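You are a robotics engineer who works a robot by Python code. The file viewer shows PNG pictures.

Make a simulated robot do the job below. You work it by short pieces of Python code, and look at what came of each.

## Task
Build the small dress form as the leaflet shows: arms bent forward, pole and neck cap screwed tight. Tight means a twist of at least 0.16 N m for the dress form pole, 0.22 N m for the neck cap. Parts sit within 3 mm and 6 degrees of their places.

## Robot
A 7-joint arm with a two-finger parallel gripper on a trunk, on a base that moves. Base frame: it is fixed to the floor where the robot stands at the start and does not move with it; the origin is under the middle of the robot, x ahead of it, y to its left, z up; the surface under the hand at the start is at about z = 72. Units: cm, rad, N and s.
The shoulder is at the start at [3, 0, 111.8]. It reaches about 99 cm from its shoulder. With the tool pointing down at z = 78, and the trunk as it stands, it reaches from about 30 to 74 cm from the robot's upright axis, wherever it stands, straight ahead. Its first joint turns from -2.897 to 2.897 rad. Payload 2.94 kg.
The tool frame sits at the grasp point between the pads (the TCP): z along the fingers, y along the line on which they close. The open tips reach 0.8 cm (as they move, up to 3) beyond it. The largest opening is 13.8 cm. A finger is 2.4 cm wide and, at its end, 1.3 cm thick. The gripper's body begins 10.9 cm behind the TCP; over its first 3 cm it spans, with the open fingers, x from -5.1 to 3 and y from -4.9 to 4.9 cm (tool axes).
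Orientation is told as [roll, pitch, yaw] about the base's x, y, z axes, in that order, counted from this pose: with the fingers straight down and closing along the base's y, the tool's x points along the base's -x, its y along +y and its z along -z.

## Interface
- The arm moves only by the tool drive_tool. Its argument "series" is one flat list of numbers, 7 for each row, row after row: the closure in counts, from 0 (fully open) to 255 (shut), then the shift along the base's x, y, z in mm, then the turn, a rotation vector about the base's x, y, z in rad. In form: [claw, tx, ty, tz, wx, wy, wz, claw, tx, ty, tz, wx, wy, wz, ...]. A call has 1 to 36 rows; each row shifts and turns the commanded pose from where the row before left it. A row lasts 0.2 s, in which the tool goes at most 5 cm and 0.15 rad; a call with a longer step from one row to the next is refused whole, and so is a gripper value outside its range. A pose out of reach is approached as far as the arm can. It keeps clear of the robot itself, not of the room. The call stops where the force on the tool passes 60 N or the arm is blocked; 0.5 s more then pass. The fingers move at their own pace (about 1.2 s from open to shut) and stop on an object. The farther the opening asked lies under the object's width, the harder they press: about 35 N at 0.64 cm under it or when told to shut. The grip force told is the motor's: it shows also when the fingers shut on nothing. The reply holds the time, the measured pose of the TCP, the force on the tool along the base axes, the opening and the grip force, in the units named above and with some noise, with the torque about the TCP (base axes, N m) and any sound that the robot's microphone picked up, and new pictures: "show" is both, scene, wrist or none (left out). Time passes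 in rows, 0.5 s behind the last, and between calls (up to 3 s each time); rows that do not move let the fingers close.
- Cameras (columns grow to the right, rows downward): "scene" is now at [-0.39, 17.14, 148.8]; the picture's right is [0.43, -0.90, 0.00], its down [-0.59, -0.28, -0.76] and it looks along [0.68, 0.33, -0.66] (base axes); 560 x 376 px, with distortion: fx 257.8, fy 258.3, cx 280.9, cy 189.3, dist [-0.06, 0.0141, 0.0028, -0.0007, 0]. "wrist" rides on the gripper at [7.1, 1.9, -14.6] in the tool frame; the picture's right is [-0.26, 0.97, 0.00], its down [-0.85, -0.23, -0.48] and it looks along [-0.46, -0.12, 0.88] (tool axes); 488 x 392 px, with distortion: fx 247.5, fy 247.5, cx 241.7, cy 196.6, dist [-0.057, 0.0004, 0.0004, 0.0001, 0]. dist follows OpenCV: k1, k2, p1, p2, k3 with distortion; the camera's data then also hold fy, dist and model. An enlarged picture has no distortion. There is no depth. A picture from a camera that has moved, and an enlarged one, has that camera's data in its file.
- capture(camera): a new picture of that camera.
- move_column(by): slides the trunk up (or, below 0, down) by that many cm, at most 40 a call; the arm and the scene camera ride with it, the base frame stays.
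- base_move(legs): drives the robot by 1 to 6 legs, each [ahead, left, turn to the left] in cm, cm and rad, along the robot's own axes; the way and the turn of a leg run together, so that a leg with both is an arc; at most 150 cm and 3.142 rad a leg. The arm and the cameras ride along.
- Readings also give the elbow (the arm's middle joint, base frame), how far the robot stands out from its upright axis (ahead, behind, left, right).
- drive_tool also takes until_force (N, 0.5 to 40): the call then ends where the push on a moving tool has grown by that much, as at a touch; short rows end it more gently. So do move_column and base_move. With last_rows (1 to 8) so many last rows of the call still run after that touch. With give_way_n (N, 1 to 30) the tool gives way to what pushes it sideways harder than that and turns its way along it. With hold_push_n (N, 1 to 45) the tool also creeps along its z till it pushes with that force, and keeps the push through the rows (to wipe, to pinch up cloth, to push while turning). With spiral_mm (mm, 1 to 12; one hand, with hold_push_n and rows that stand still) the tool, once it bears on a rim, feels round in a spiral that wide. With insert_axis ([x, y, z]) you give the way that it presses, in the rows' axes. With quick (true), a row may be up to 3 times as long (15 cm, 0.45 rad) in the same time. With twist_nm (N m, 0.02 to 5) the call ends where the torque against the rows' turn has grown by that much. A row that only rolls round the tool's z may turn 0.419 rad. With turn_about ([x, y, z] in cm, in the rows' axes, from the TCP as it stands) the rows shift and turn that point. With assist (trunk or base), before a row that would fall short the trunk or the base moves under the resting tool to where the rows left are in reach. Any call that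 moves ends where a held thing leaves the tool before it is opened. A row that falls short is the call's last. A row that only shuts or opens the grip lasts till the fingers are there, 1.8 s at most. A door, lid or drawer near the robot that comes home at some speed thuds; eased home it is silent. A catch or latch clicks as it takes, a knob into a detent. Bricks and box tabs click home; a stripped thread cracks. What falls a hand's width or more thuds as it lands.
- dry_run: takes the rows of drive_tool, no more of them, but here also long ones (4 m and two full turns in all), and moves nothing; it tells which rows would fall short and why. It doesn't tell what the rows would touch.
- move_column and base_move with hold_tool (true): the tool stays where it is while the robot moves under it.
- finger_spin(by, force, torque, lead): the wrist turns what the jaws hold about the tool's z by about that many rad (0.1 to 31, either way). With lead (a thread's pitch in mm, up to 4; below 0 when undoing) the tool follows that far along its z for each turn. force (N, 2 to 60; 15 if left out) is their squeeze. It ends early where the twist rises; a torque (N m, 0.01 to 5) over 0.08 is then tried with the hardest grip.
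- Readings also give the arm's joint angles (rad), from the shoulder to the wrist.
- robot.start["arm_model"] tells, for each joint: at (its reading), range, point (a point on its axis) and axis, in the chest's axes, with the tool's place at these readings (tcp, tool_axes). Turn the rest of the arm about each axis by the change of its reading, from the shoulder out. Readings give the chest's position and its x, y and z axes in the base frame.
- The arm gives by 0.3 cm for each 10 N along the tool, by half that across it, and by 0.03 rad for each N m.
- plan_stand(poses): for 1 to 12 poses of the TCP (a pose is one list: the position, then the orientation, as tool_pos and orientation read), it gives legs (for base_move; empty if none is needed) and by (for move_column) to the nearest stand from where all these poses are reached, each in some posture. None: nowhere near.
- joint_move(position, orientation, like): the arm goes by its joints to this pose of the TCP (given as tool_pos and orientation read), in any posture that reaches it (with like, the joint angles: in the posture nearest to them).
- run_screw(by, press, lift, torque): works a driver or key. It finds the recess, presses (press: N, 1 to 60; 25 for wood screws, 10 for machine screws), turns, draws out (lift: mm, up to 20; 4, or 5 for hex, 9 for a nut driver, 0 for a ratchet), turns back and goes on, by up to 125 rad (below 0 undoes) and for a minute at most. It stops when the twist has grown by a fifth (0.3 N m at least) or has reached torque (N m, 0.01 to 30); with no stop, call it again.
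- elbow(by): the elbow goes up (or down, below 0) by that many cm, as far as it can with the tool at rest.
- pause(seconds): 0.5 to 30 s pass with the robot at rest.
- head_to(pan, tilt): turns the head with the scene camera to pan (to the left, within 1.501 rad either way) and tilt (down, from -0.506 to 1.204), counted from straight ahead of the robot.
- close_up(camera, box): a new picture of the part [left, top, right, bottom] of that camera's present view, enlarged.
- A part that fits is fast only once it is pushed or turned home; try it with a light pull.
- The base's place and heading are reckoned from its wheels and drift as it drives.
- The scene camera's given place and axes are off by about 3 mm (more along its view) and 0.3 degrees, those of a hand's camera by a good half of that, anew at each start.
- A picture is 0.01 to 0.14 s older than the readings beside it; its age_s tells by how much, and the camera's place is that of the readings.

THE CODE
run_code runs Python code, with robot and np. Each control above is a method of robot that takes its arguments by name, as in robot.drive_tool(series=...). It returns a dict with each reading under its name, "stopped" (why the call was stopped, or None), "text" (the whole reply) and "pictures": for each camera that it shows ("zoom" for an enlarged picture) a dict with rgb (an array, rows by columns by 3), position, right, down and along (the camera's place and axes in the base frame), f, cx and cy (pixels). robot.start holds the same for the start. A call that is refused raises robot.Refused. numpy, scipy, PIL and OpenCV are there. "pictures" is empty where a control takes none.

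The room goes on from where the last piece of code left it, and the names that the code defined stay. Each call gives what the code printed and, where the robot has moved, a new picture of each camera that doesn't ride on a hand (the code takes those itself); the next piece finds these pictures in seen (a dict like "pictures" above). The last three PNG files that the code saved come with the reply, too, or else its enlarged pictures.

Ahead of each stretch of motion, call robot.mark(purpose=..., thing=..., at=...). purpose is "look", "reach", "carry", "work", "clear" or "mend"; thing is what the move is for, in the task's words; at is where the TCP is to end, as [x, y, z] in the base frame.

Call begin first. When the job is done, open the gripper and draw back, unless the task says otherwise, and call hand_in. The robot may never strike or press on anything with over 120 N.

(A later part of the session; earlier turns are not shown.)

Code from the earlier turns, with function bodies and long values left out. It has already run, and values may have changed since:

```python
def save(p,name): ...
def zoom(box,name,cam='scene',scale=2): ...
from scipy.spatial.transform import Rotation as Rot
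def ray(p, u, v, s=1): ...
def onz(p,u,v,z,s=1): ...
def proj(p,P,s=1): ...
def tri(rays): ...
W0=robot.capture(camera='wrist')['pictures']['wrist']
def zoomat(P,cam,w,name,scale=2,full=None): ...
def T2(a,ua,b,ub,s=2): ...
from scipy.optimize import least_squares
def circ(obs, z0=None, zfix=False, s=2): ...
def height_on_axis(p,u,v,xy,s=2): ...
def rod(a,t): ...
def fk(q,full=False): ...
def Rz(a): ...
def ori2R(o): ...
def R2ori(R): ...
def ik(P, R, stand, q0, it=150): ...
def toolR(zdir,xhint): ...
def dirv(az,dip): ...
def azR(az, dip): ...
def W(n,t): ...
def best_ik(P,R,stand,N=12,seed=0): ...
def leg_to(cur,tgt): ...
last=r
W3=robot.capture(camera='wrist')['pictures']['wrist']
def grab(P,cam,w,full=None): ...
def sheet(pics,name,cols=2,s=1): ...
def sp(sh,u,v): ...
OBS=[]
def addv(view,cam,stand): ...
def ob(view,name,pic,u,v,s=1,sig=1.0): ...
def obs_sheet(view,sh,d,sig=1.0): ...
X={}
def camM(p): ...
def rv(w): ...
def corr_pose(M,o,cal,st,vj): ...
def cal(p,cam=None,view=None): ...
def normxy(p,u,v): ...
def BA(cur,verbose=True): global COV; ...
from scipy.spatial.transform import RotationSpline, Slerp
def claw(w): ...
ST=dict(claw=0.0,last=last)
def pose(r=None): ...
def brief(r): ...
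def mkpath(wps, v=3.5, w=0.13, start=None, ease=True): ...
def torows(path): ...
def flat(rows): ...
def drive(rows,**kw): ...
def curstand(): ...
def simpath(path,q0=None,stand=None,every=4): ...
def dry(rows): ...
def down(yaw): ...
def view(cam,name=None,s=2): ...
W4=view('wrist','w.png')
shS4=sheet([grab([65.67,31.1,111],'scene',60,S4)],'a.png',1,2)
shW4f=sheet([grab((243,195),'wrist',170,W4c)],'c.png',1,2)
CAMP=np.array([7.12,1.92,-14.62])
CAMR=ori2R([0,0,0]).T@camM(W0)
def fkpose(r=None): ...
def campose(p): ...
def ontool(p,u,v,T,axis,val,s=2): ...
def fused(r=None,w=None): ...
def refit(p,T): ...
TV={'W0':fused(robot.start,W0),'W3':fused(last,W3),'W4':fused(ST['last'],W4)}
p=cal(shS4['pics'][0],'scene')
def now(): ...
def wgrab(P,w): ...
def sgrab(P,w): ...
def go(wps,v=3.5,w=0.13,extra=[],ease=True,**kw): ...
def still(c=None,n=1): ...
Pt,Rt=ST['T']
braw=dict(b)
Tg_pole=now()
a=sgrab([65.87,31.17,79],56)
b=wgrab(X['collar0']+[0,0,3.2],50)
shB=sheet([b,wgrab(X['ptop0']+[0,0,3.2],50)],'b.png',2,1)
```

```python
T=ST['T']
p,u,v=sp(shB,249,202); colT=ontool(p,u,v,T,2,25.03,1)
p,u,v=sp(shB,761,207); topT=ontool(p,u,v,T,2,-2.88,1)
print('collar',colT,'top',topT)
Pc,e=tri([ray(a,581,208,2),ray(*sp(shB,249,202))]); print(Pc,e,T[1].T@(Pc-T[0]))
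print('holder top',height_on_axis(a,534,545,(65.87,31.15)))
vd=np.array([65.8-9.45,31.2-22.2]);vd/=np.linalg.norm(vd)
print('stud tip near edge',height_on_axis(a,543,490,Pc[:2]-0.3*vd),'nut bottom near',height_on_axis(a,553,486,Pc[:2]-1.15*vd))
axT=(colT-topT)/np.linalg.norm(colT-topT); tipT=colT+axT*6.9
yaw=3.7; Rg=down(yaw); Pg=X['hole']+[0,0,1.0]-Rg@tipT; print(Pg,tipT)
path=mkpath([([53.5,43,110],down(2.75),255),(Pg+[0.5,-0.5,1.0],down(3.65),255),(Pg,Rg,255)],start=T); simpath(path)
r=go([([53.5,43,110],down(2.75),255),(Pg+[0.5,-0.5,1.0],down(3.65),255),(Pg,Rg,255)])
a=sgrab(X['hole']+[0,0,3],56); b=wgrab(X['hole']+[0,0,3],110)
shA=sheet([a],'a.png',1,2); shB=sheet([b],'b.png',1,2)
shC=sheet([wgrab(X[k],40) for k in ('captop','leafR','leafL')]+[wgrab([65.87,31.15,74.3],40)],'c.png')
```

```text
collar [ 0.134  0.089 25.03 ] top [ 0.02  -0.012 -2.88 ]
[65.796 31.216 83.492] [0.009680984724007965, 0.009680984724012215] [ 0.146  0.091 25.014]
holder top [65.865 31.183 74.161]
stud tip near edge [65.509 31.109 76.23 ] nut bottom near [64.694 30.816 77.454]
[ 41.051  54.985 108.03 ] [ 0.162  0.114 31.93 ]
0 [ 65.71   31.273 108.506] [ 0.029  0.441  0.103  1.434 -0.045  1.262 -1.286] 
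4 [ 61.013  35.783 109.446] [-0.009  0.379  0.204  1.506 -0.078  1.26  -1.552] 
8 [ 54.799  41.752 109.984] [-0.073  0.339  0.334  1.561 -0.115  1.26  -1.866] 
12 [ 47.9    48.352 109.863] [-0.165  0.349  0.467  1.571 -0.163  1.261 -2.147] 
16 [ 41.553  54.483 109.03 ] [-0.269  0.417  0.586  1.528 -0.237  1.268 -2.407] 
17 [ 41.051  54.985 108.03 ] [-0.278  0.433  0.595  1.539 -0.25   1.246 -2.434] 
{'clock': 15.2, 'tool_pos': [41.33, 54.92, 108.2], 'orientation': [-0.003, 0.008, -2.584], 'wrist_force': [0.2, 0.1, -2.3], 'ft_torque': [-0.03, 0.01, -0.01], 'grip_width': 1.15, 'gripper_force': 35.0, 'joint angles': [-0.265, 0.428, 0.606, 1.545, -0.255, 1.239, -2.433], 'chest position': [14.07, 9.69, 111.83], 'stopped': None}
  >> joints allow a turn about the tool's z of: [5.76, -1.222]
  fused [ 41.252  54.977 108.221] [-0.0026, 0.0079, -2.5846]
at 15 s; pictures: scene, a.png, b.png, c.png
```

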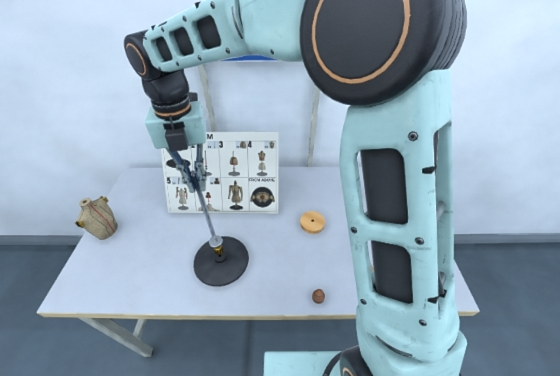

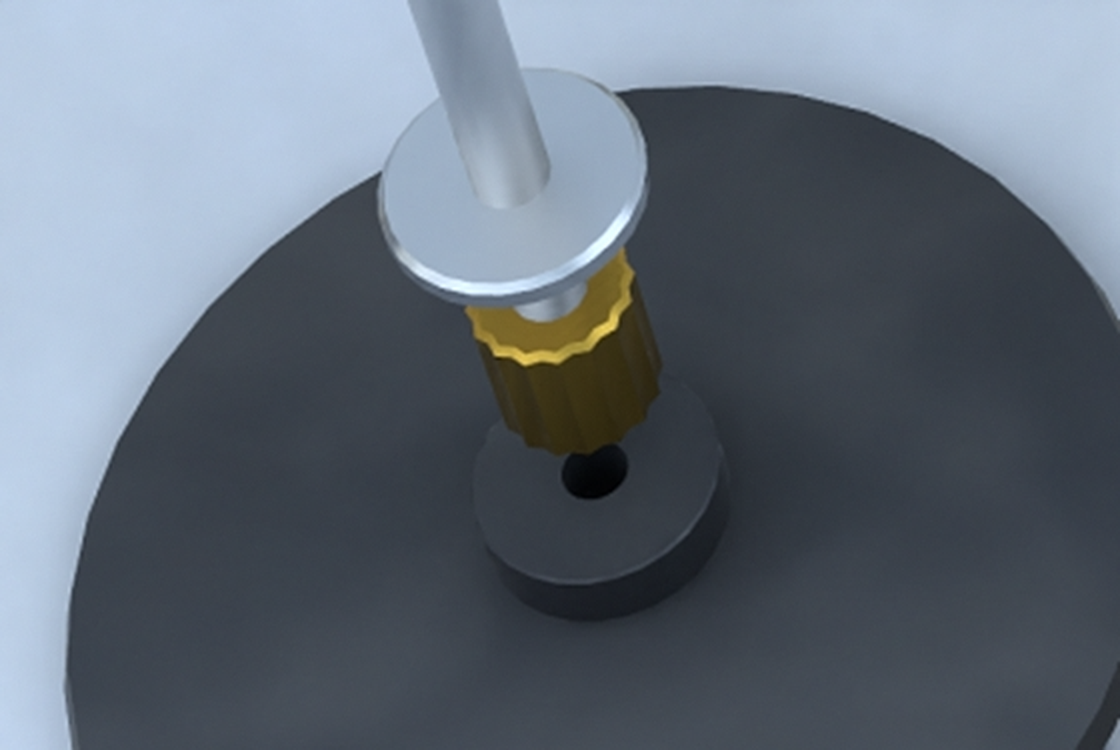

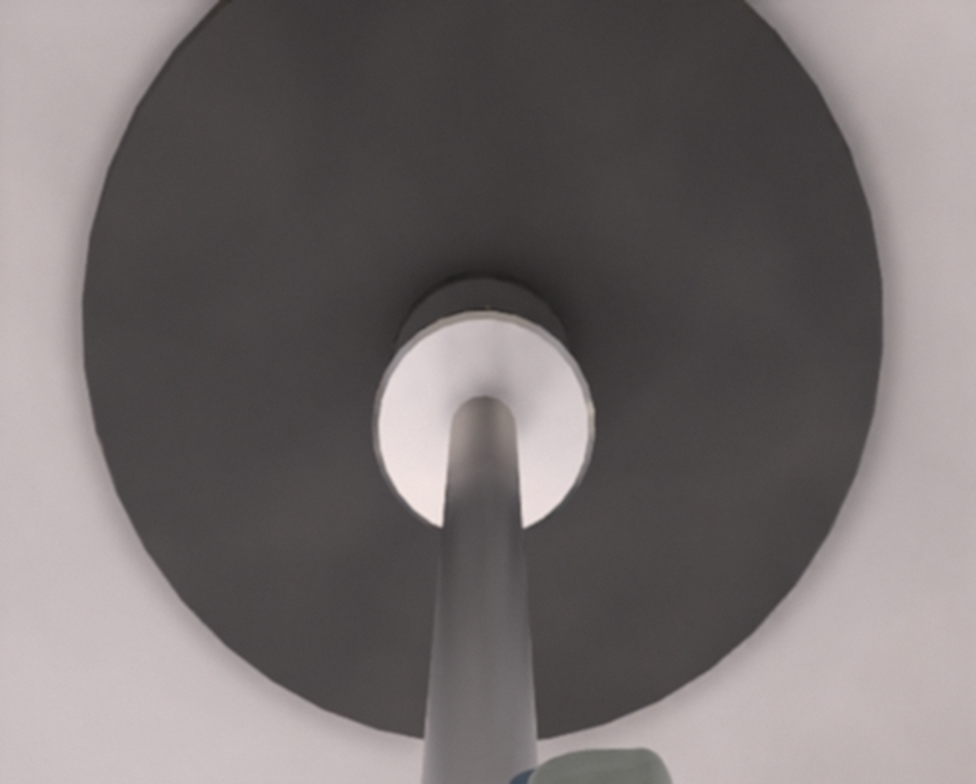

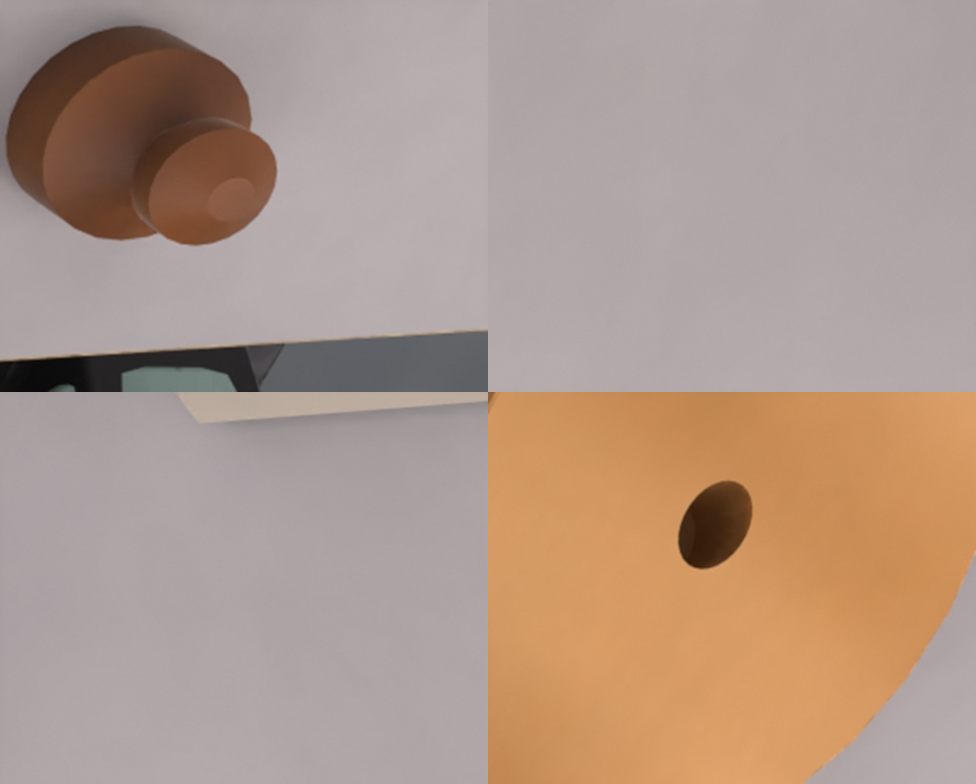

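```python
T=ST['T']
disc=[(220,2),(137,108),(91,232),(83,320),(97,432),(146,550),(240,660),(325,712),(410,737),(550,738),(640,711),(720,660),(815,555),(865,440),(882,320),(874,222),(828,102),(748,3)]
c,e=circ([(b,disc)],73.25,True); print('disc',c,e)
col_w=T[0]+T[1]@ontool(b,484,428,T,2,25.02,2); print('collar wrist',col_w, ontool(b,484,428,T,2,25.02,2))
tip_w=col_w+T[1]@axT*7.0; print('tip',tip_w,'offset wrist',tip_w[:2]-c[:2])
hs=onz(a,594.5,470,75.1,2); cs=onz(a,513,176,col_w[2],2); print('scene hole',hs,'collar',cs,'offset',(cs+T[1]@axT*7-hs))
print('pole dir',T[1]@axT)
```

```text
disc [41.286 55.127  8.821] 0.027540019154459593
collar wrist [41.512 55.117 83.202] [ 0.098  0.084 25.02 ]
tip [41.587 55.156 76.203] offset wrist [0.301 0.028]
scene hole [41.246 55.017 75.1  ] collar [41.569 55.028 83.202] offset [0.398 0.05  1.103]
pole dir [ 0.011  0.006 -1.   ]
at 15 s; pictures: none, as the robot has not moved
```

```python
def rel(d,rot=(0,0,0),n=1,c=None): 
    return [[ST['claw'] if c is None else c,*(np.array(d)*10/n),*(np.array(rot)/n)]]*n
def fz(): T=now(); print('  fused',T[0],'axis',np.round(T[1][:,2],4).tolist()); return T
from scipy.ndimage import map_coordinates, gaussian_filter
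def edgecirc(p,c,rad,sign,ang=(0,360),span=0.3,n=72,show=None):
    # fits a level circle at height c[2] to radial edges; sign +1: brighter outside
    g=gaussian_filter(p['rgb'].astype(float).mean(2),0.8); Hh,Ww=g.shape; pts=[]
    rs=np.linspace(rad-span,rad+span,81)
    for t in np.radians(np.linspace(*ang,n,endpoint=False)):
        L=np.array(c)+rs[:,None]*np.array([np.cos(t),np.sin(t),0]); uv=proj(p,L)
        if uv.min()<1 or uv[:,0].max()>Ww-2 or uv[:,1].max()>Hh-2: continue
        d=np.gradient(map_coordinates(g,[uv[:,1],uv[:,0]],order=3)); d=d*sign if sign else np.abs(d); k=d.argmax()
        if 3<k<77: pts.append((*L[k][:2],d[k]))
    pts=np.array(pts); pts=pts[pts[:,2]>0.3*np.median(pts[:,2])]
    r=least_squares(lambda q:np.linalg.norm(pts[:,:2]-q[:2],axis=1)-q[2],[c[0],c[1],rad],loss='cauchy',f_scale=0.03)
    return r.x,len(pts),float(np.median(np.abs(r.fun)))
def poleoff():
    global a,b
    T=ST['T']; a=sgrab(X['hole']+[0,0,2],76); b=wgrab(X['hole']+[0,0,0],120)
    col=T[0]+T[1]@np.array([0.1,0.084,25.02]); dv=T[1]@axT*7
    cw=edgecirc(b,[41.25,55,73.25],8.82,1,span=0.6); print('wrist disc',cw,'collar',col,'offset',(col+dv)[:2]-cw[0][:2])
    sheet([a],'a.png',1,2); sheet([b],'b.png',1,2); print('pred collar',proj(a,col,2),proj(b,col,2),'ideal',proj(a,[41.246,55.017,col[2]],2))
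r=drive(rel([-0.11,0.09,-0.75],[-0.004,0.007,0],3)); fz(); poleoff()
```

```text
{'clock': 16.2, 'tool_pos': [41.08, 54.87, 107.52], 'orientation': [0.003, -0.002, -2.586], 'wrist_force': [0.1, 0.3, -2.8], 'ft_torque': [-0.02, -0.03, 0.01], 'grip_width': 1.15, 'gripper_force': 35.4, 'joint angles': [-0.272, 0.443, 0.604, 1.546, -0.264, 1.237, -2.424], 'chest position': [14.06, 9.69, 111.83], 'stopped': None}
  >> joints allow a turn about the tool's z of: [5.76, -1.222]
  fused [ 41.102  55.025 107.476] axis [0.001, -0.0042, -1.0]
wrist disc (array([41.345, 55.173,  8.822]), 55, 0.008296924255809301) collar [41.257 54.902 82.456] offset [-0.043 -0.306]
pred collar [[522.842 236.648]] [[493.524 459.422]] ideal [[517.663 235.408]]
at 16 s; pictures: scene, a.png, b.png
```

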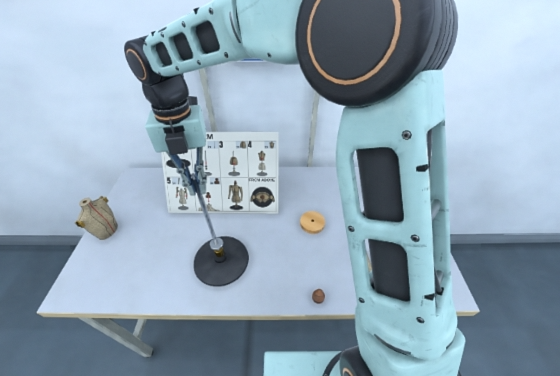

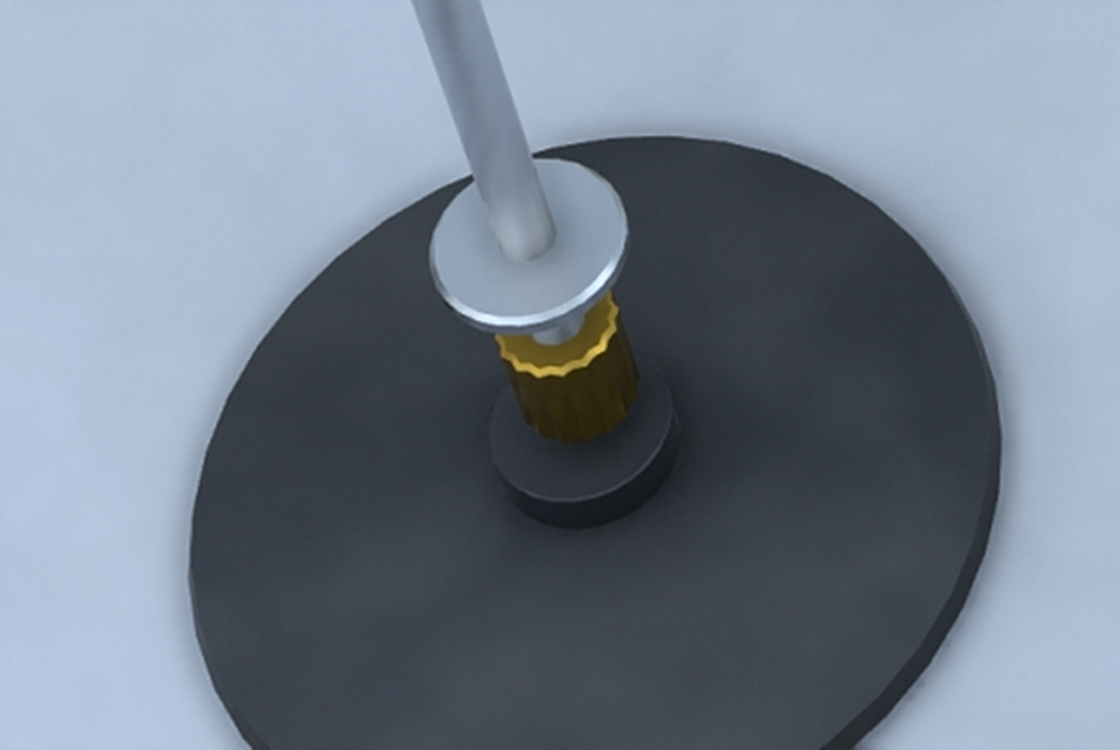

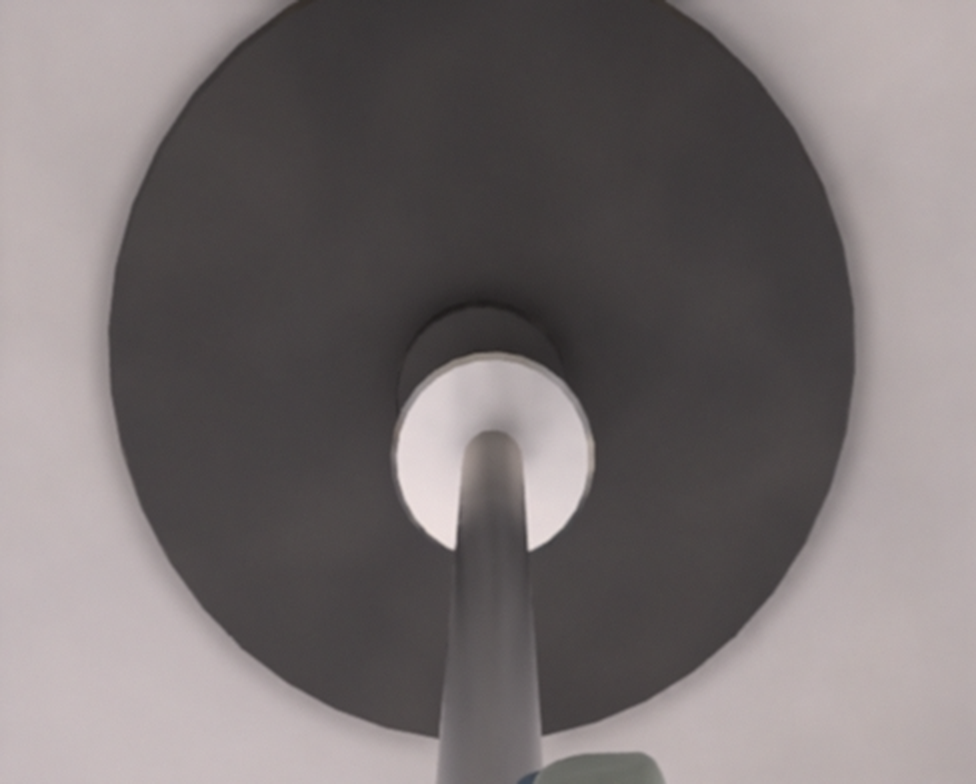

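```python
r=drive(rel([0.0,0.28,-0.1],n=2)+rel([0,0,-1.3],n=9),until_force=4); fz(); poleoff()
```

```text
{'clock': 17.5, 'tool_pos': [41.22, 55.24, 107.35], 'orientation': [0.003, -0.004, -2.586], 'wrist_force': [0.1, 0.0, -2.4], 'ft_torque': [-0.01, 0.02, -0.01], 'grip_width': 1.15, 'gripper_force': 35.0, 'joint angles': [-0.278, 0.45, 0.604, 1.538, -0.265, 1.241, -2.419], 'chest position': [14.06, 9.7, 111.83], 'stopped': "stopped in row 4: the force on the tool changed by as much as was asked; the commanded pose now lies on the row's line, as far along as the tool got"}
  >> joints allow a turn about the tool's z of: [5.76, -1.222] | stopped in row 4: the force on the tool changed by as much as was asked; the commanded pose now lies on the row's line, as far along as the tool got
  fused [ 41.049  55.316 107.401] axis [-0.0012, -0.0052, -1.0]
wrist disc (array([41.244, 55.179,  8.818]), 56, 0.006462011750279828) collar [41.147 55.166 82.382] offset [-0.068 -0.056]
pred collar [[509.703 239.118]] [[480.324 460.822]] ideal [[518.547 237.428]]
at 18 s; pictures: scene, a.png, b.png
```

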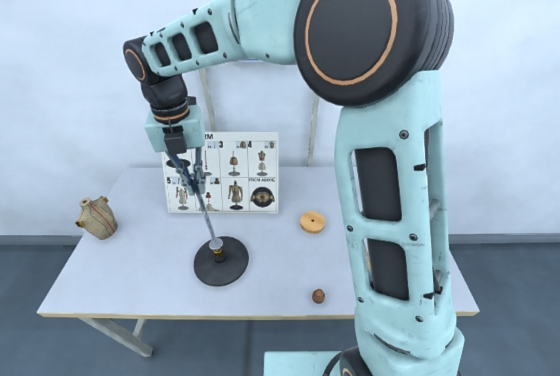

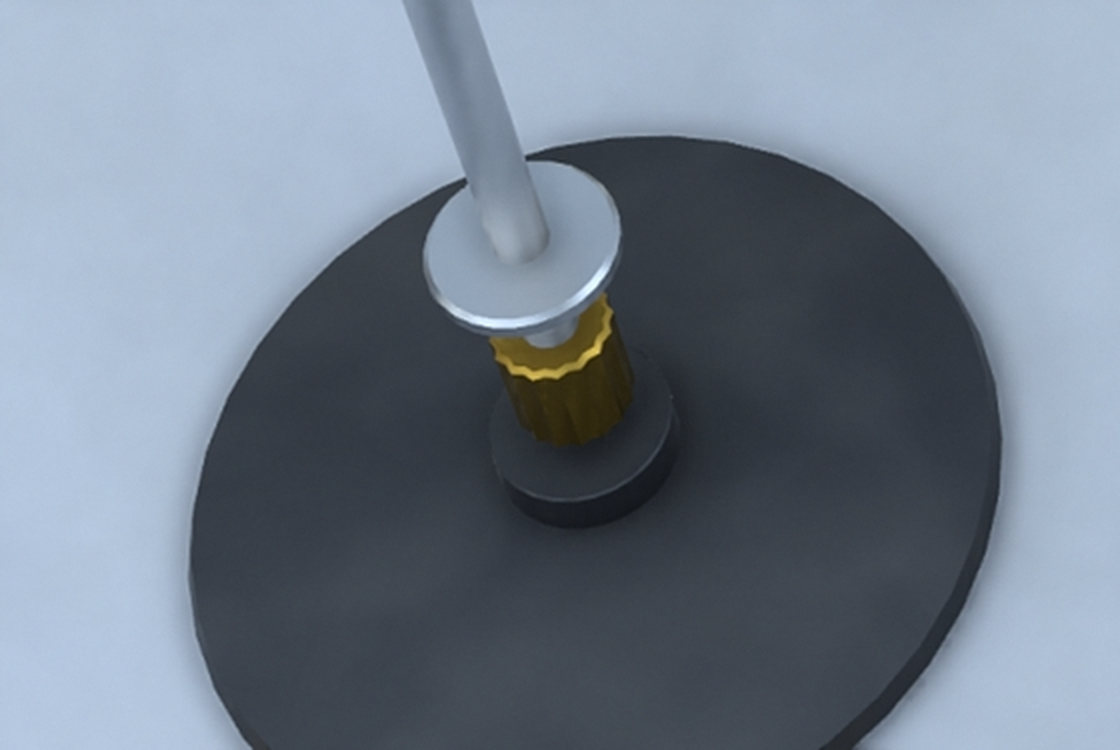

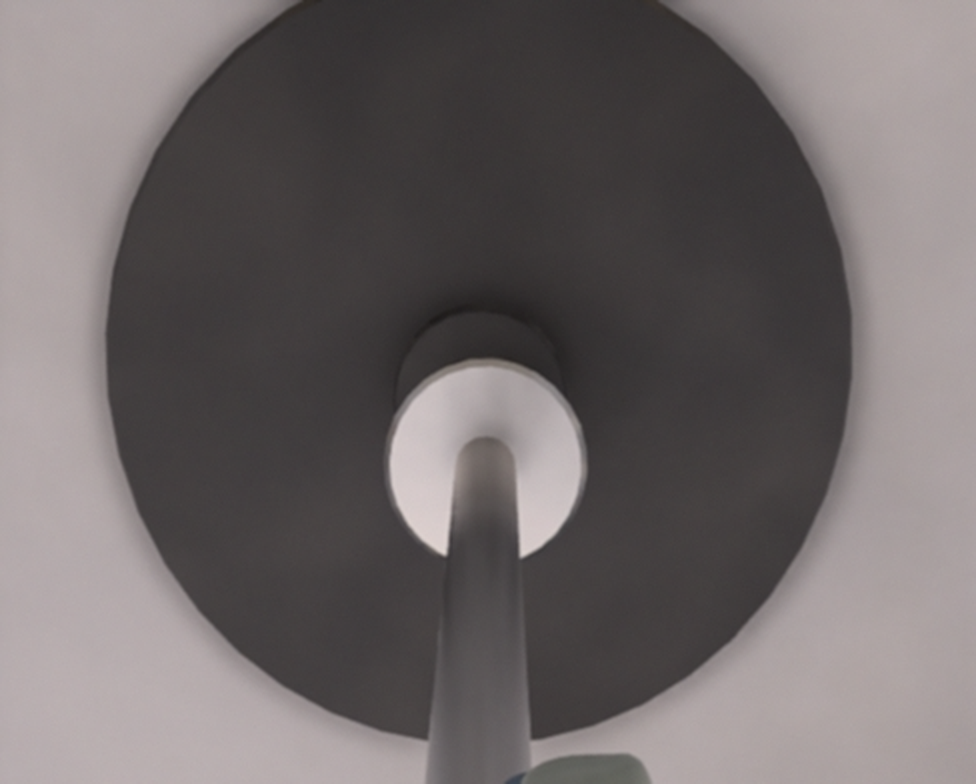

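```python
def poleoff():
    global a,b
    T=ST['T']; a=sgrab(X['hole']+[0,0,3.5],44); b=wgrab(X['hole']+[0,0,0],120)
    col=T[0]+T[1]@np.array([0.1,0.084,25.02]); b2=wgrab(col,40)
    cc=edgecirc(b2,col-[0,0,0.15],2.0,-1,span=0.4); colm=np.array([*cc[0][:2],col[2]-0.15]); g=T[0]+T[1]@np.array([0.03,0,1])
    dv=(colm-g)/np.linalg.norm(colm-g)
    cw=edgecirc(b,[41.25,55,73.25],8.82,1,span=0.6); print('wrist disc',cw,'collar',cc,'in tool',T[1].T@(colm-T[0]),'dir',dv,'tip offset',(colm+dv*7.1)[:2]-cw[0][:2],'tip z',(colm+dv*7.1)[2])
    cs=edgecirc(a,col-[0,0,0.1],2.0,-1,ang=(-45,135),span=0.4); bs=edgecirc(a,X['hole'],2.15,-1,ang=(160,300),span=0.3); print('scene collar',cs,'boss',bs)
    sheet([a],'a.png',1,2); sheet([b2],'b.png',1,1); print('pred collar',proj(a,col,2),'ideal',proj(a,[41.246,55.017,col[2]],2))
r=drive(rel([0,0,0.25],n=1)); fz(); poleoff()
```

```text
{'clock': 18.0, 'tool_pos': [41.15, 55.1, 107.55], 'orientation': [0.003, -0.004, -2.586], 'wrist_force': [-0.5, 0.0, -2.1], 'ft_torque': [0.0, 0.0, 0.0], 'grip_width': 1.15, 'gripper_force': 35.1, 'joint angles': [-0.276, 0.447, 0.604, 1.536, -0.264, 1.244, -2.423], 'chest position': [14.06, 9.69, 111.83], 'stopped': None}
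  >> joints allow a turn about the tool's z of: [5.76, -1.222]
  fused [ 41.087  55.234 107.58 ] axis [-0.0006, -0.0046, -1.0]
wrist disc (array([41.267, 55.204,  8.809]), 56, 0.006612223551031526) collar (array([41.158, 54.958,  1.944]), 60, 0.018970368999580156) in tool [-0.011  0.181 25.171] dir [ 0.002 -0.012 -1.   ] tip offset [-0.096 -0.33 ] tip z 75.31049663203821
scene collar (array([41.243, 54.863,  2.   ]), 57, 0.004144719106981221) boss (array([41.223, 54.991,  1.994]), 70, 0.0026186571639664757)
pred collar [[493.242 196.566]] ideal [[501.395 195.592]]
at 18 s; pictures: scene, a.png, b.png
```

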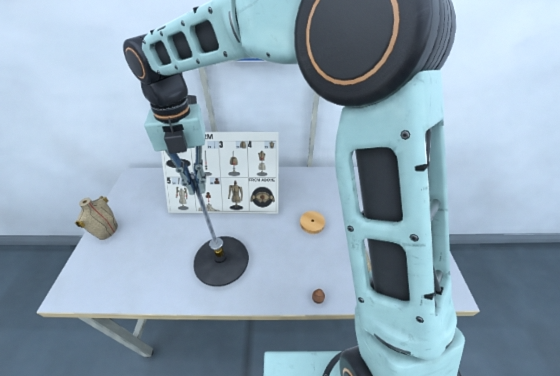

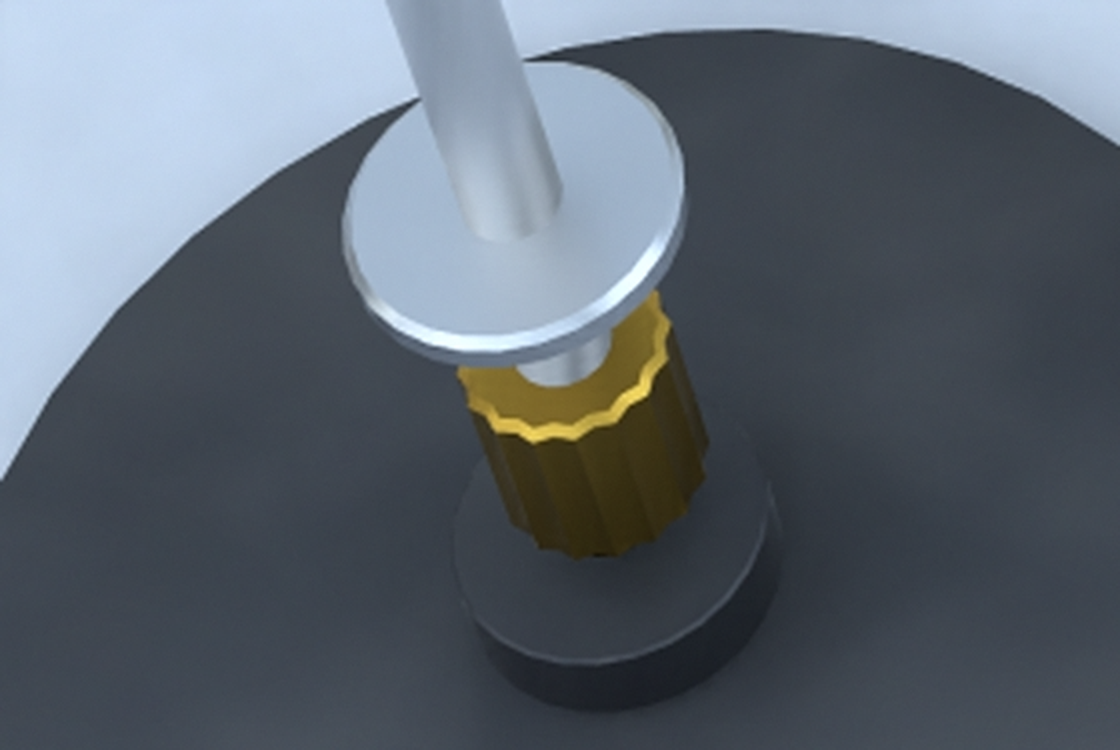

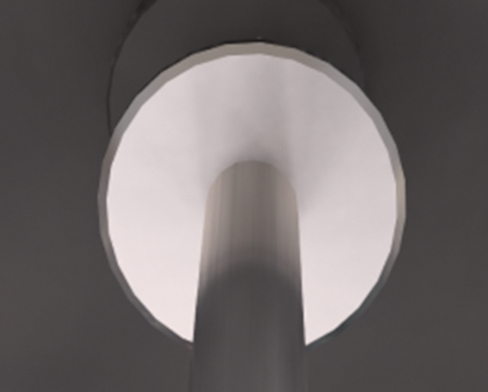

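```python
r=drive(rel([0.08,0.29,0.03],n=2)); fz(); poleoff()
```

```text
{'clock': 18.6, 'tool_pos': [41.14, 55.51, 107.71], 'orientation': [0.005, -0.004, -2.586], 'wrist_force': [0.0, -0.4, -2.7], 'ft_torque': [0.04, 0.02, -0.03], 'grip_width': 1.15, 'gripper_force': 34.9, 'joint angles': [-0.283, 0.456, 0.604, 1.524, -0.267, 1.251, -2.419], 'chest position': [14.07, 9.71, 111.83], 'stopped': None}
  >> joints allow a turn about the tool's z of: [5.76, -1.222]
  fused [ 41.092  55.562 107.649] axis [-0.0008, -0.0067, -1.0]
wrist disc (array([41.24 , 55.163,  8.812]), 56, 0.007431513983960691) collar (array([41.159, 55.242,  1.944]), 60, 0.01633308371310982) in tool [-0.006  0.176 25.171] dir [ 0.002 -0.014 -1.   ] tip offset [-0.069 -0.018] tip z 75.38011634519196
scene collar (array([41.248, 55.154,  2.002]), 42, 0.00553460596418176) boss (array([41.218, 54.986,  1.992]), 70, 0.0029650833478239713)
pred collar [[471.977 186.082]] ideal [[500.518 192.173]]
at 19 s; pictures: scene, a.png, b.png
```

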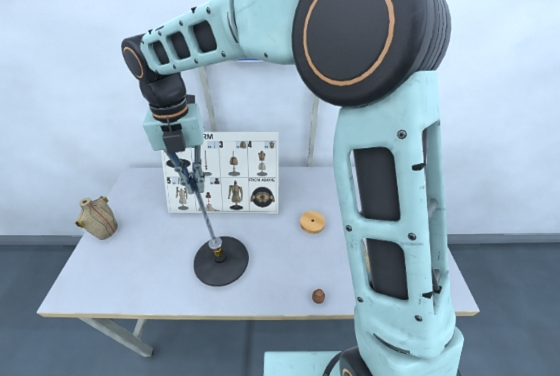

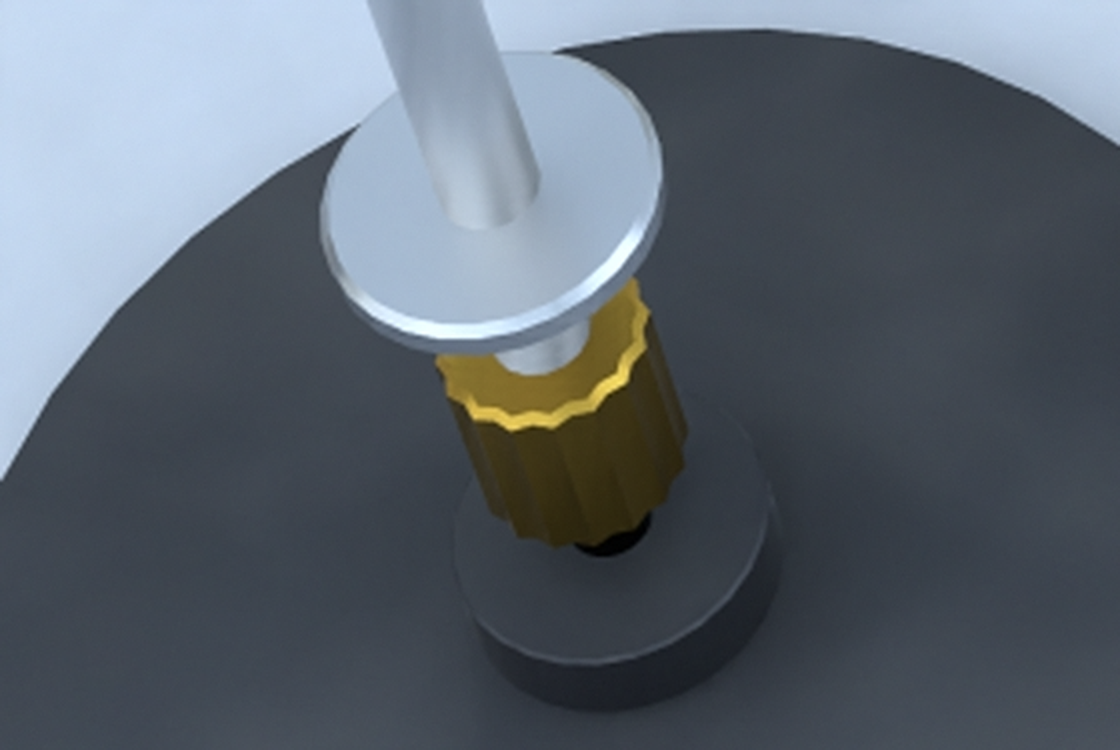

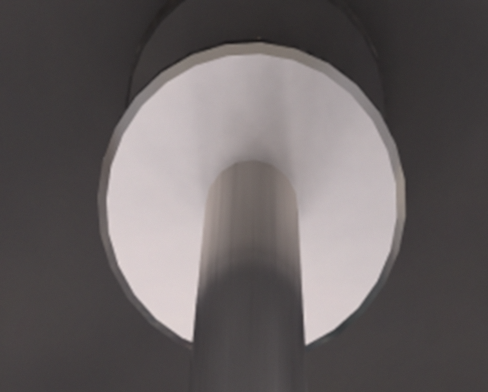

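```python
r=drive(rel([0.02,-0.02,-1.6],n=11),until_force=5); fz(); poleoff()
```

```text
{'clock': 20.4, 'tool_pos': [41.22, 55.2, 106.9], 'orientation': [0.008, -0.008, -2.587], 'wrist_force': [-0.3, -6.3, -3.4], 'ft_torque': [-0.06, 0.05, -0.02], 'grip_width': 1.15, 'gripper_force': 34.6, 'joint angles': [-0.279, 0.459, 0.6, 1.541, -0.271, 1.237, -2.416], 'chest position': [14.12, 9.44, 111.83], 'stopped': "stopped in row 7: the force on the tool changed by as much as was asked; the commanded pose now lies on the row's line, as far along as the tool got"}
  >> joints allow a turn about the tool's z of: [5.76, -1.222] | stopped in row 7: the force on the tool changed by as much as was asked; the commanded pose now lies on the row's line, as far along as the tool got
  fused [ 41.245  55.054 106.906] axis [-0.0019, -0.0113, -0.9999]
wrist disc (array([41.366, 55.05 ,  8.814]), 54, 0.007710754847195744) collar (array([41.29 , 54.999,  1.946]), 56, 0.013243291987870554) in tool [ 0.199 -0.146 25.167] dir [ 0.001 -0.002 -1.   ] tip offset [-0.07  -0.069] tip z 74.6380312124465
scene collar (array([41.287, 55.054,  1.995]), 60, 0.003724366166795501) boss (array([41.266, 55.02 ,  2.001]), 71, 0.003781166768863642)
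pred collar [[535.37  228.392]] ideal [[512.478 227.227]]
at 20 s; pictures: scene, a.png, b.png
```

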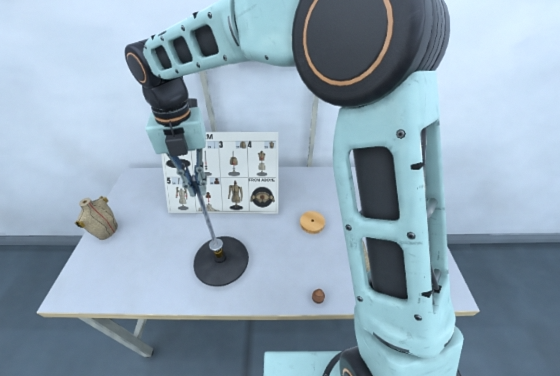

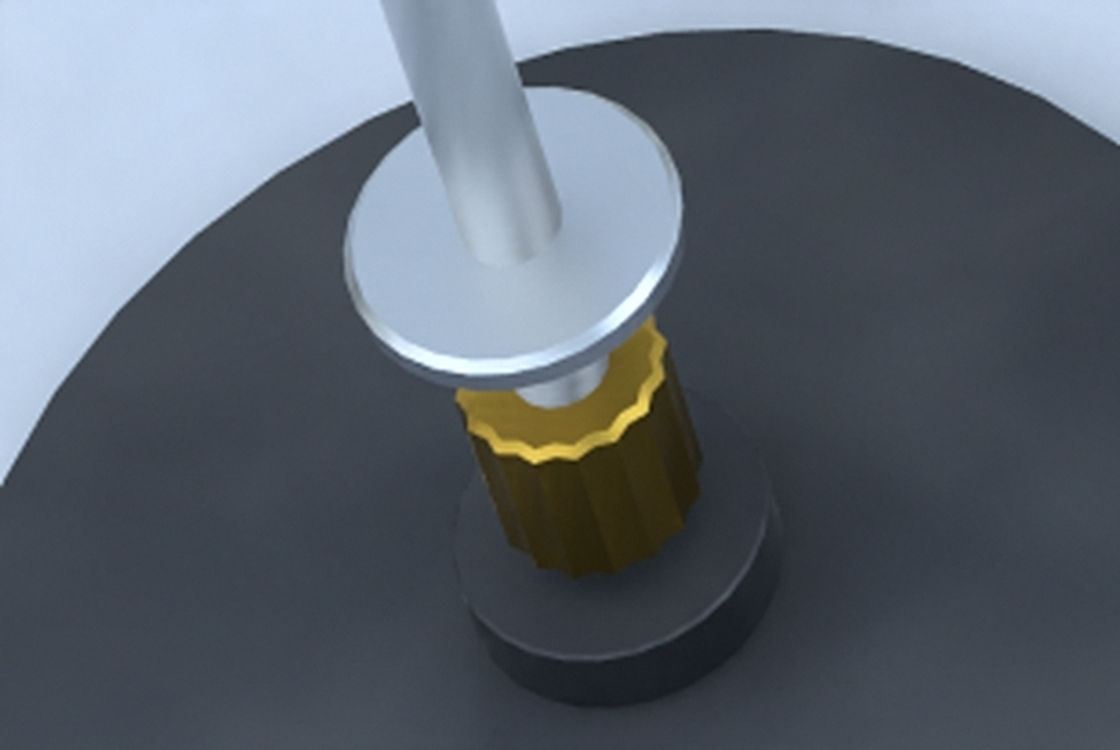

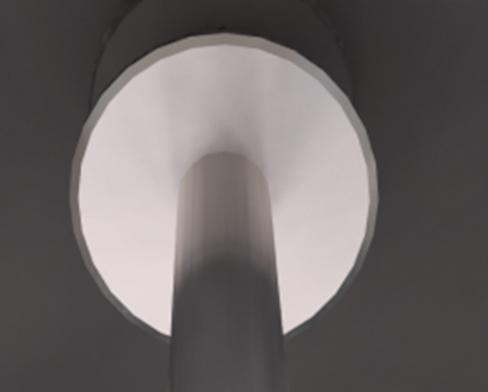

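```python
robot.mark(purpose='work',thing='dress form pole',at=[41.25,55.03,106.2])
r=drive(rel([0.08,-0.48,0],[0.006,0,0],2)); fz()
if np.hypot(*r['wrist_force'][:2])<3:
    r=drive(rel([0,0,0],[0,0,-5.2],18),hold_push_n=5,twist_nm=0.2); fz(); poleoff()
```

```text
{'clock': 21.1, 'tool_pos': [41.19, 54.98, 106.87], 'orientation': [0.004, -0.005, -2.588], 'wrist_force': [0.0, -0.8, -4.9], 'ft_torque': [-0.07, -0.05, -0.03], 'grip_width': 1.15, 'gripper_force': 34.9, 'joint angles': [-0.272, 0.452, 0.602, 1.55, -0.265, 1.229, -2.423], 'chest position': [14.12, 9.61, 111.73], 'stopped': None}
  >> joints allow a turn about the tool's z of: [5.76, -1.222]
  fused [ 41.217  55.024 106.823] axis [-0.0029, -0.0062, -1.0]
{'clock': 25.2, 'tool_pos': [41.29, 55.04, 106.85], 'orientation': [-0.002, -0.001, -1.504], 'wrist_force': [-0.2, 0.5, 3.3], 'ft_torque': [0.02, -0.03, 0.06], 'grip_width': 1.05, 'gripper_force': 34.3, 'joint angles': [-0.935, 0.407, -0.297, 1.557, 0.127, 1.199, 2.477], 'chest position': [14.1, 9.57, 111.74], 'stopped': None}
  >> joints allow a turn about the tool's z of: [1.222, -6.283]
  fused [ 41.278  55.045 106.751] axis [-0.0021, -0.0006, -1.0]
wrist disc (array([41.242, 55.162,  8.81 ]), 54, 0.007663775939875883) collar (array([41.283, 55.033,  1.95 ]), 60, 0.018700381179212355) in tool [-0.002  0.057 25.17 ] dir [ 0.    -0.002 -1.   ] tip offset [ 0.043 -0.141] tip z 74.48103326372046
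scene collar (array([41.296, 55.039,  1.995]), 60, 0.0036769630395792063) boss (array([41.236, 54.989,  1.992]), 69, 0.0030025283339376596)
pred collar [[507.6   226.581]] ideal [[513.879 233.458]]
at 25 s; pictures: scene, a.png, b.png
```

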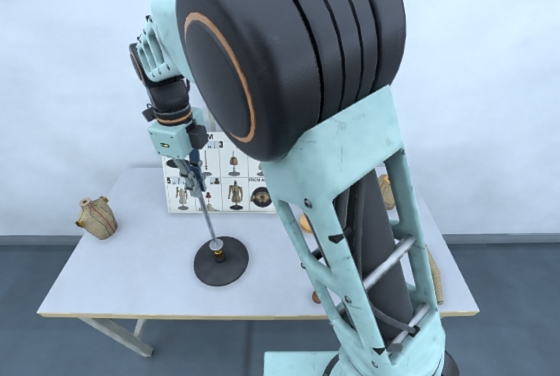

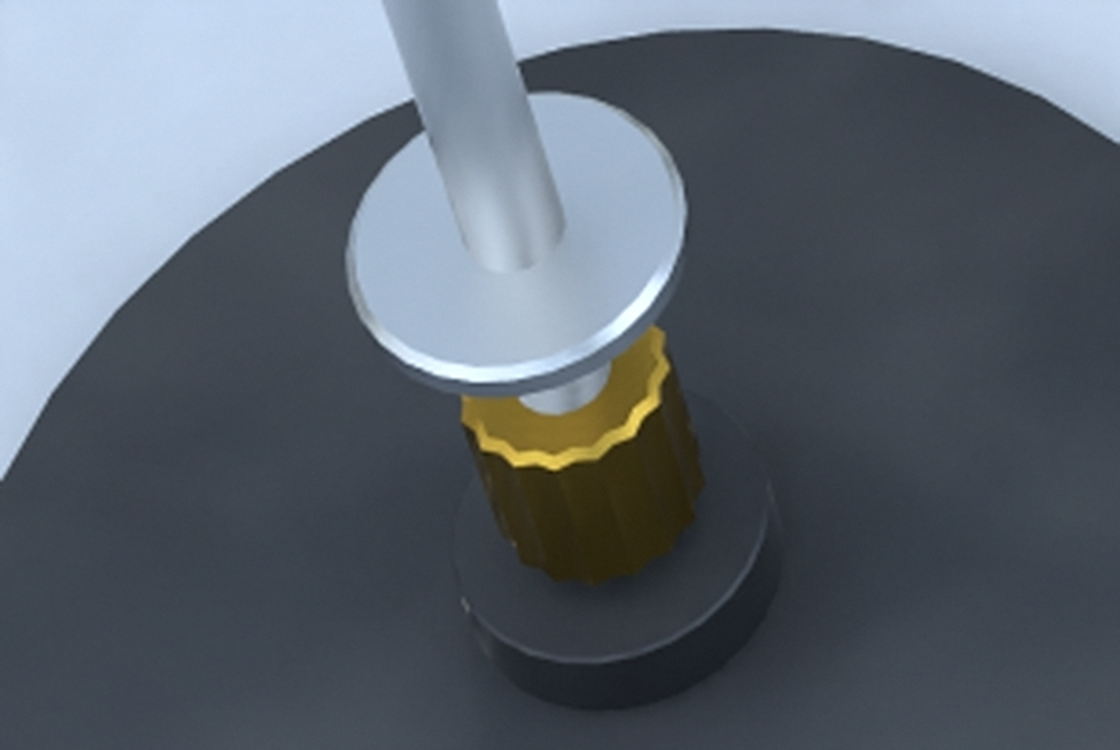

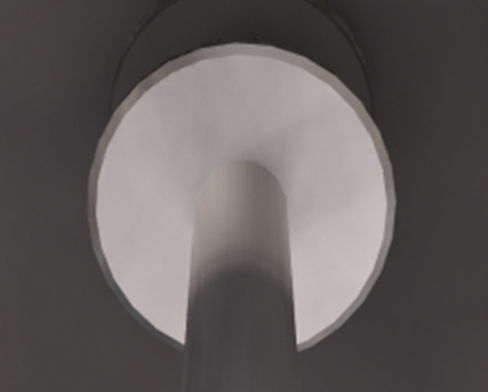

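```python
baseRef=sgrab(X['hole']-[0,0,1.5],90)
r=brief(robot.finger_spin(by=30,force=20,torque=0.24,lead=1.5)); fz()
a=sgrab(X['hole']+[0,0,3.5],44); sheet([a],'a.png',1,2); baseRef2=sgrab(X['hole']-[0,0,1.5],90)
def boost(p,g=2.2): q=dict(p); q['rgb']=np.clip((p['rgb'].astype(float)-35)*g*2,0,255).astype(np.uint8); return q
sheet([boost(baseRef),boost(baseRef2)],'b.png'); print(proj(a,[41.28,55.04,81.15],2))
```

```text
{'clock': 78.0, 'tool_pos': [41.24, 55.01, 106.22], 'orientation': [-0.003, 0.004, 0.362], 'wrist_force': [0.4, -0.2, -0.2], 'ft_torque': [-0.01, 0.02, 0.0], 'grip_width': 1.76, 'gripper_force': 0.1, 'joint angles': [-0.988, 0.422, -0.368, 1.564, 0.159, 1.19, 0.585], 'chest position': [14.11, 9.58, 111.76], 'stopped': 'the twist at the wrist rose to the torque asked for'}
  >> mean force: [-0.35, -0.15, -0.13] | fingers rolled: 20.036 | strokes: 9 | stopped: the twist at the wrist rose to the torque asked for
  fused [ 41.255  55.038 106.166] axis [-0.002, -0.0037, -1.0]
[[522.975 257.643]]
at 78 s; pictures: scene, a.png, b.png
```

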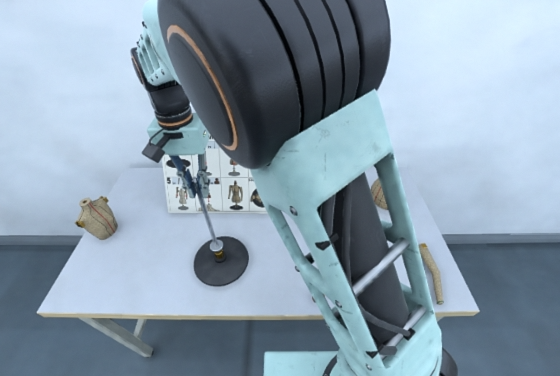

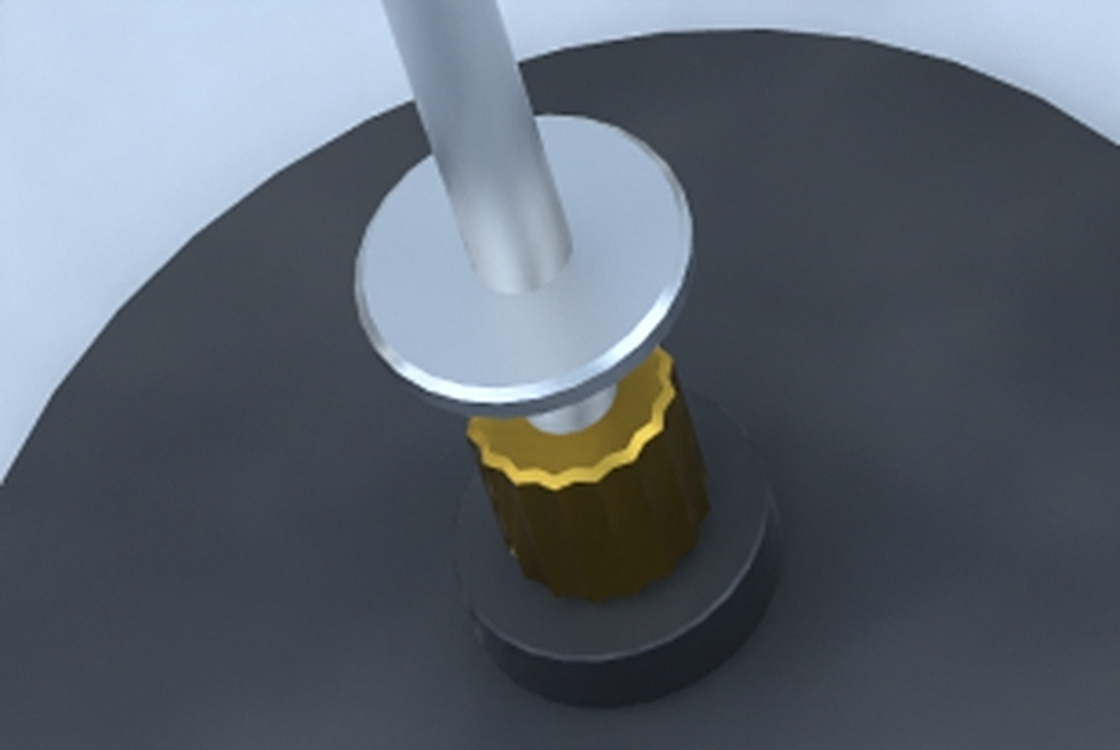

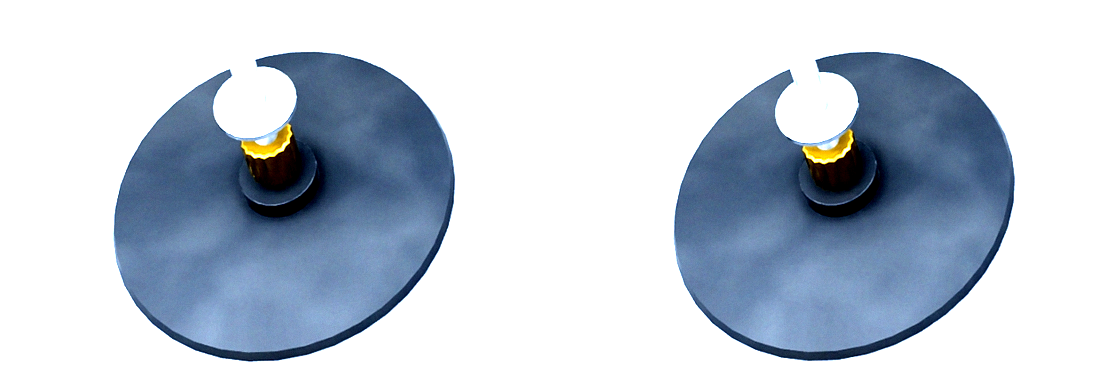

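```python
T=ST['T']; T6=T
b=wgrab([41.28,55.04,109.2],50); b2=wgrab([41.28,55.04,81.3],40); a=sgrab([41.28,55.04,109.2],40)
shB6=sheet([b,b2],'b.png'); shA6=sheet([a],'a.png',1,1)
print(edgecirc(b2,[41.28,55.04,81.15],2.0,-1,span=0.4), proj(b,[41.28,55.04,109.2]))
BA(1)
for n in sorted(X):
    if n[0] in 'hc': print(n,X[n],COV[n])
d=X['hS2T']-X['hST']; d2=X['hRB']-X['hLB']; d3=X['hRX']-X['hLX']; print(np.degrees([np.arctan2(k[1],k[0]) for k in (d,d2,d3)]))
ZT=72.45
Rh=azR(np.radians(46),np.radians(35)); Ch=np.array([*X['hhole'][:2],ZT+3.6]); Ph=Ch-0.5*Rh[:,2]; Pre=Ph-7*Rh[:,2]+[0,0,2.5]
Rm=Slerp([0,1],Rot.from_matrix([T[1],Rh]))
wps=[(T[0]+[0,0,7.5],T[1],claw(4)),([50,44,116],Rm(0.25).as_matrix(),claw(7)),([73,15,103],Rm(0.75).as_matrix(),claw(11)),(Pre,Rh,claw(11))]
path=mkpath(wps,v=4.2,start=T); simpath(path,every=2); rows=torows(path); dry(rows); print(path[0][:6])
```

```text
(array([41.216, 54.973,  1.996]), 59, 0.005810785575302235) [[243.391 195.375]]
rms 0.44539895799094 out []
scene [-0.115  0.231 -0.715] [-1.137 -1.208 -1.959] sd [0.109 0.174 0.167] [1.534 1.38  1.278]
wrist [0.033 0.162 0.06 ] [0.813 0.498 0.975] sd [0.059 0.105 0.167] [0.859 1.187 1.539]
{0: array([ 0.036, -0.04 ,  0.002])}
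cLB [38.342 96.908 72.466] [0.123 0.204 0.269]
cRB [35.309 96.651 72.465] [0.124 0.207 0.269]
cRedB [36.844 96.571 72.464] [0.123 0.205 0.269]
cSB [32.596 99.097 72.465] [0.128 0.217 0.269]
captop [40.548 22.211 76.461] [0.065 0.059 0.236]
cneck [36.594 99.56  88.336] [0.269 0.634 0.51 ]
collar0 [65.863 31.149 80.252] [0.047 0.048 0.234]
hBT [89.318  6.32  82.356] [0.269 0.117 0.311]
hLB [82.896  9.129 72.465] [0.107 0.1   0.266]
hLT [84.263  9.064 82.356] [0.256 0.103 0.308]
hLX [82.876  9.095 75.584] [0.117 0.099 0.263]
hRB [86.062 12.362 72.474] [0.1   0.096 0.266]
hRT [86.434 11.269 82.354] [0.264 0.1   0.309]
hRX [86.072 12.386 75.582] [0.1   0.095 0.26 ]
hRedB [84.229 10.954 72.463] [0.096 0.097 0.265]
hS2T [90.07  11.205 82.356] [0.269 0.106 0.311]
hSB [82.916  4.048 72.463] [0.118 0.111 0.269]
hST [84.485  5.397 82.358] [0.259 0.112 0.309]
hSX [82.827  3.978 75.587] [0.128 0.11  0.266]
hhole [87.276  8.293 83.271] [0.262 0.109 0.314]
hole [41.246 54.971 75.116] [0.06  0.07  0.245]
[46.122 45.609 45.842]
0 [ 41.255  55.038 106.166] [-0.989  0.419 -0.368  1.565  0.158  1.191  0.586] 
2 [ 41.255  55.038 111.066] [-0.991  0.386 -0.376  1.47   0.143  1.317  0.599] 
4 [ 42.169  53.885 114.719] [-0.956  0.325 -0.405  1.454  0.205  1.361  0.679] 
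6 [ 45.723  49.398 115.679] [-0.861  0.233 -0.467  1.566  0.299  1.308  0.71 ] 
8 [ 49.86   44.176 116.   ] [-0.744  0.172 -0.543  1.659  0.408  1.27   0.701] 
10 [ 53.736  39.239 115.438] [-0.624  0.155 -0.62   1.733  0.537  1.24   0.675] 
12 [ 58.052  33.688 113.806] [-0.477  0.198 -0.699  1.785  0.699  1.238  0.607] 
14 [ 62.563  27.903 111.329] [-0.304  0.304 -0.756  1.801  0.888  1.272  0.533] 
16 [ 67.021  22.265 108.235] [-0.124  0.447 -0.772  1.783  1.077  1.324  0.5  ] 
18 [ 71.18   17.156 104.749] [ 0.036  0.592 -0.756  1.745  1.251  1.36   0.529] 
20 [ 75.082  12.59  100.411] [ 0.168  0.739 -0.719  1.697  1.421  1.364  0.596] 
22 [78.516  8.706 94.119] [ 0.28   0.903 -0.658  1.636  1.59   1.332  0.653] 
24 [81.409  5.553 87.168] [ 0.368  1.07  -0.59   1.549  1.743  1.279  0.716] 
26 [83.008  3.874 82.852] [ 0.414  1.172 -0.548  1.479  1.828  1.237  0.762] 
DRY every row is in reach
[[ 41.255  55.038 106.166]
 [ 41.255  55.038 107.799]
 [ 41.255  55.038 111.066]
 [ 41.327  54.948 113.981]
 [ 42.169  53.885 114.719]
 [ 43.73   51.914 115.283]]
at 78 s; pictures: scene, b.png, a.png
```

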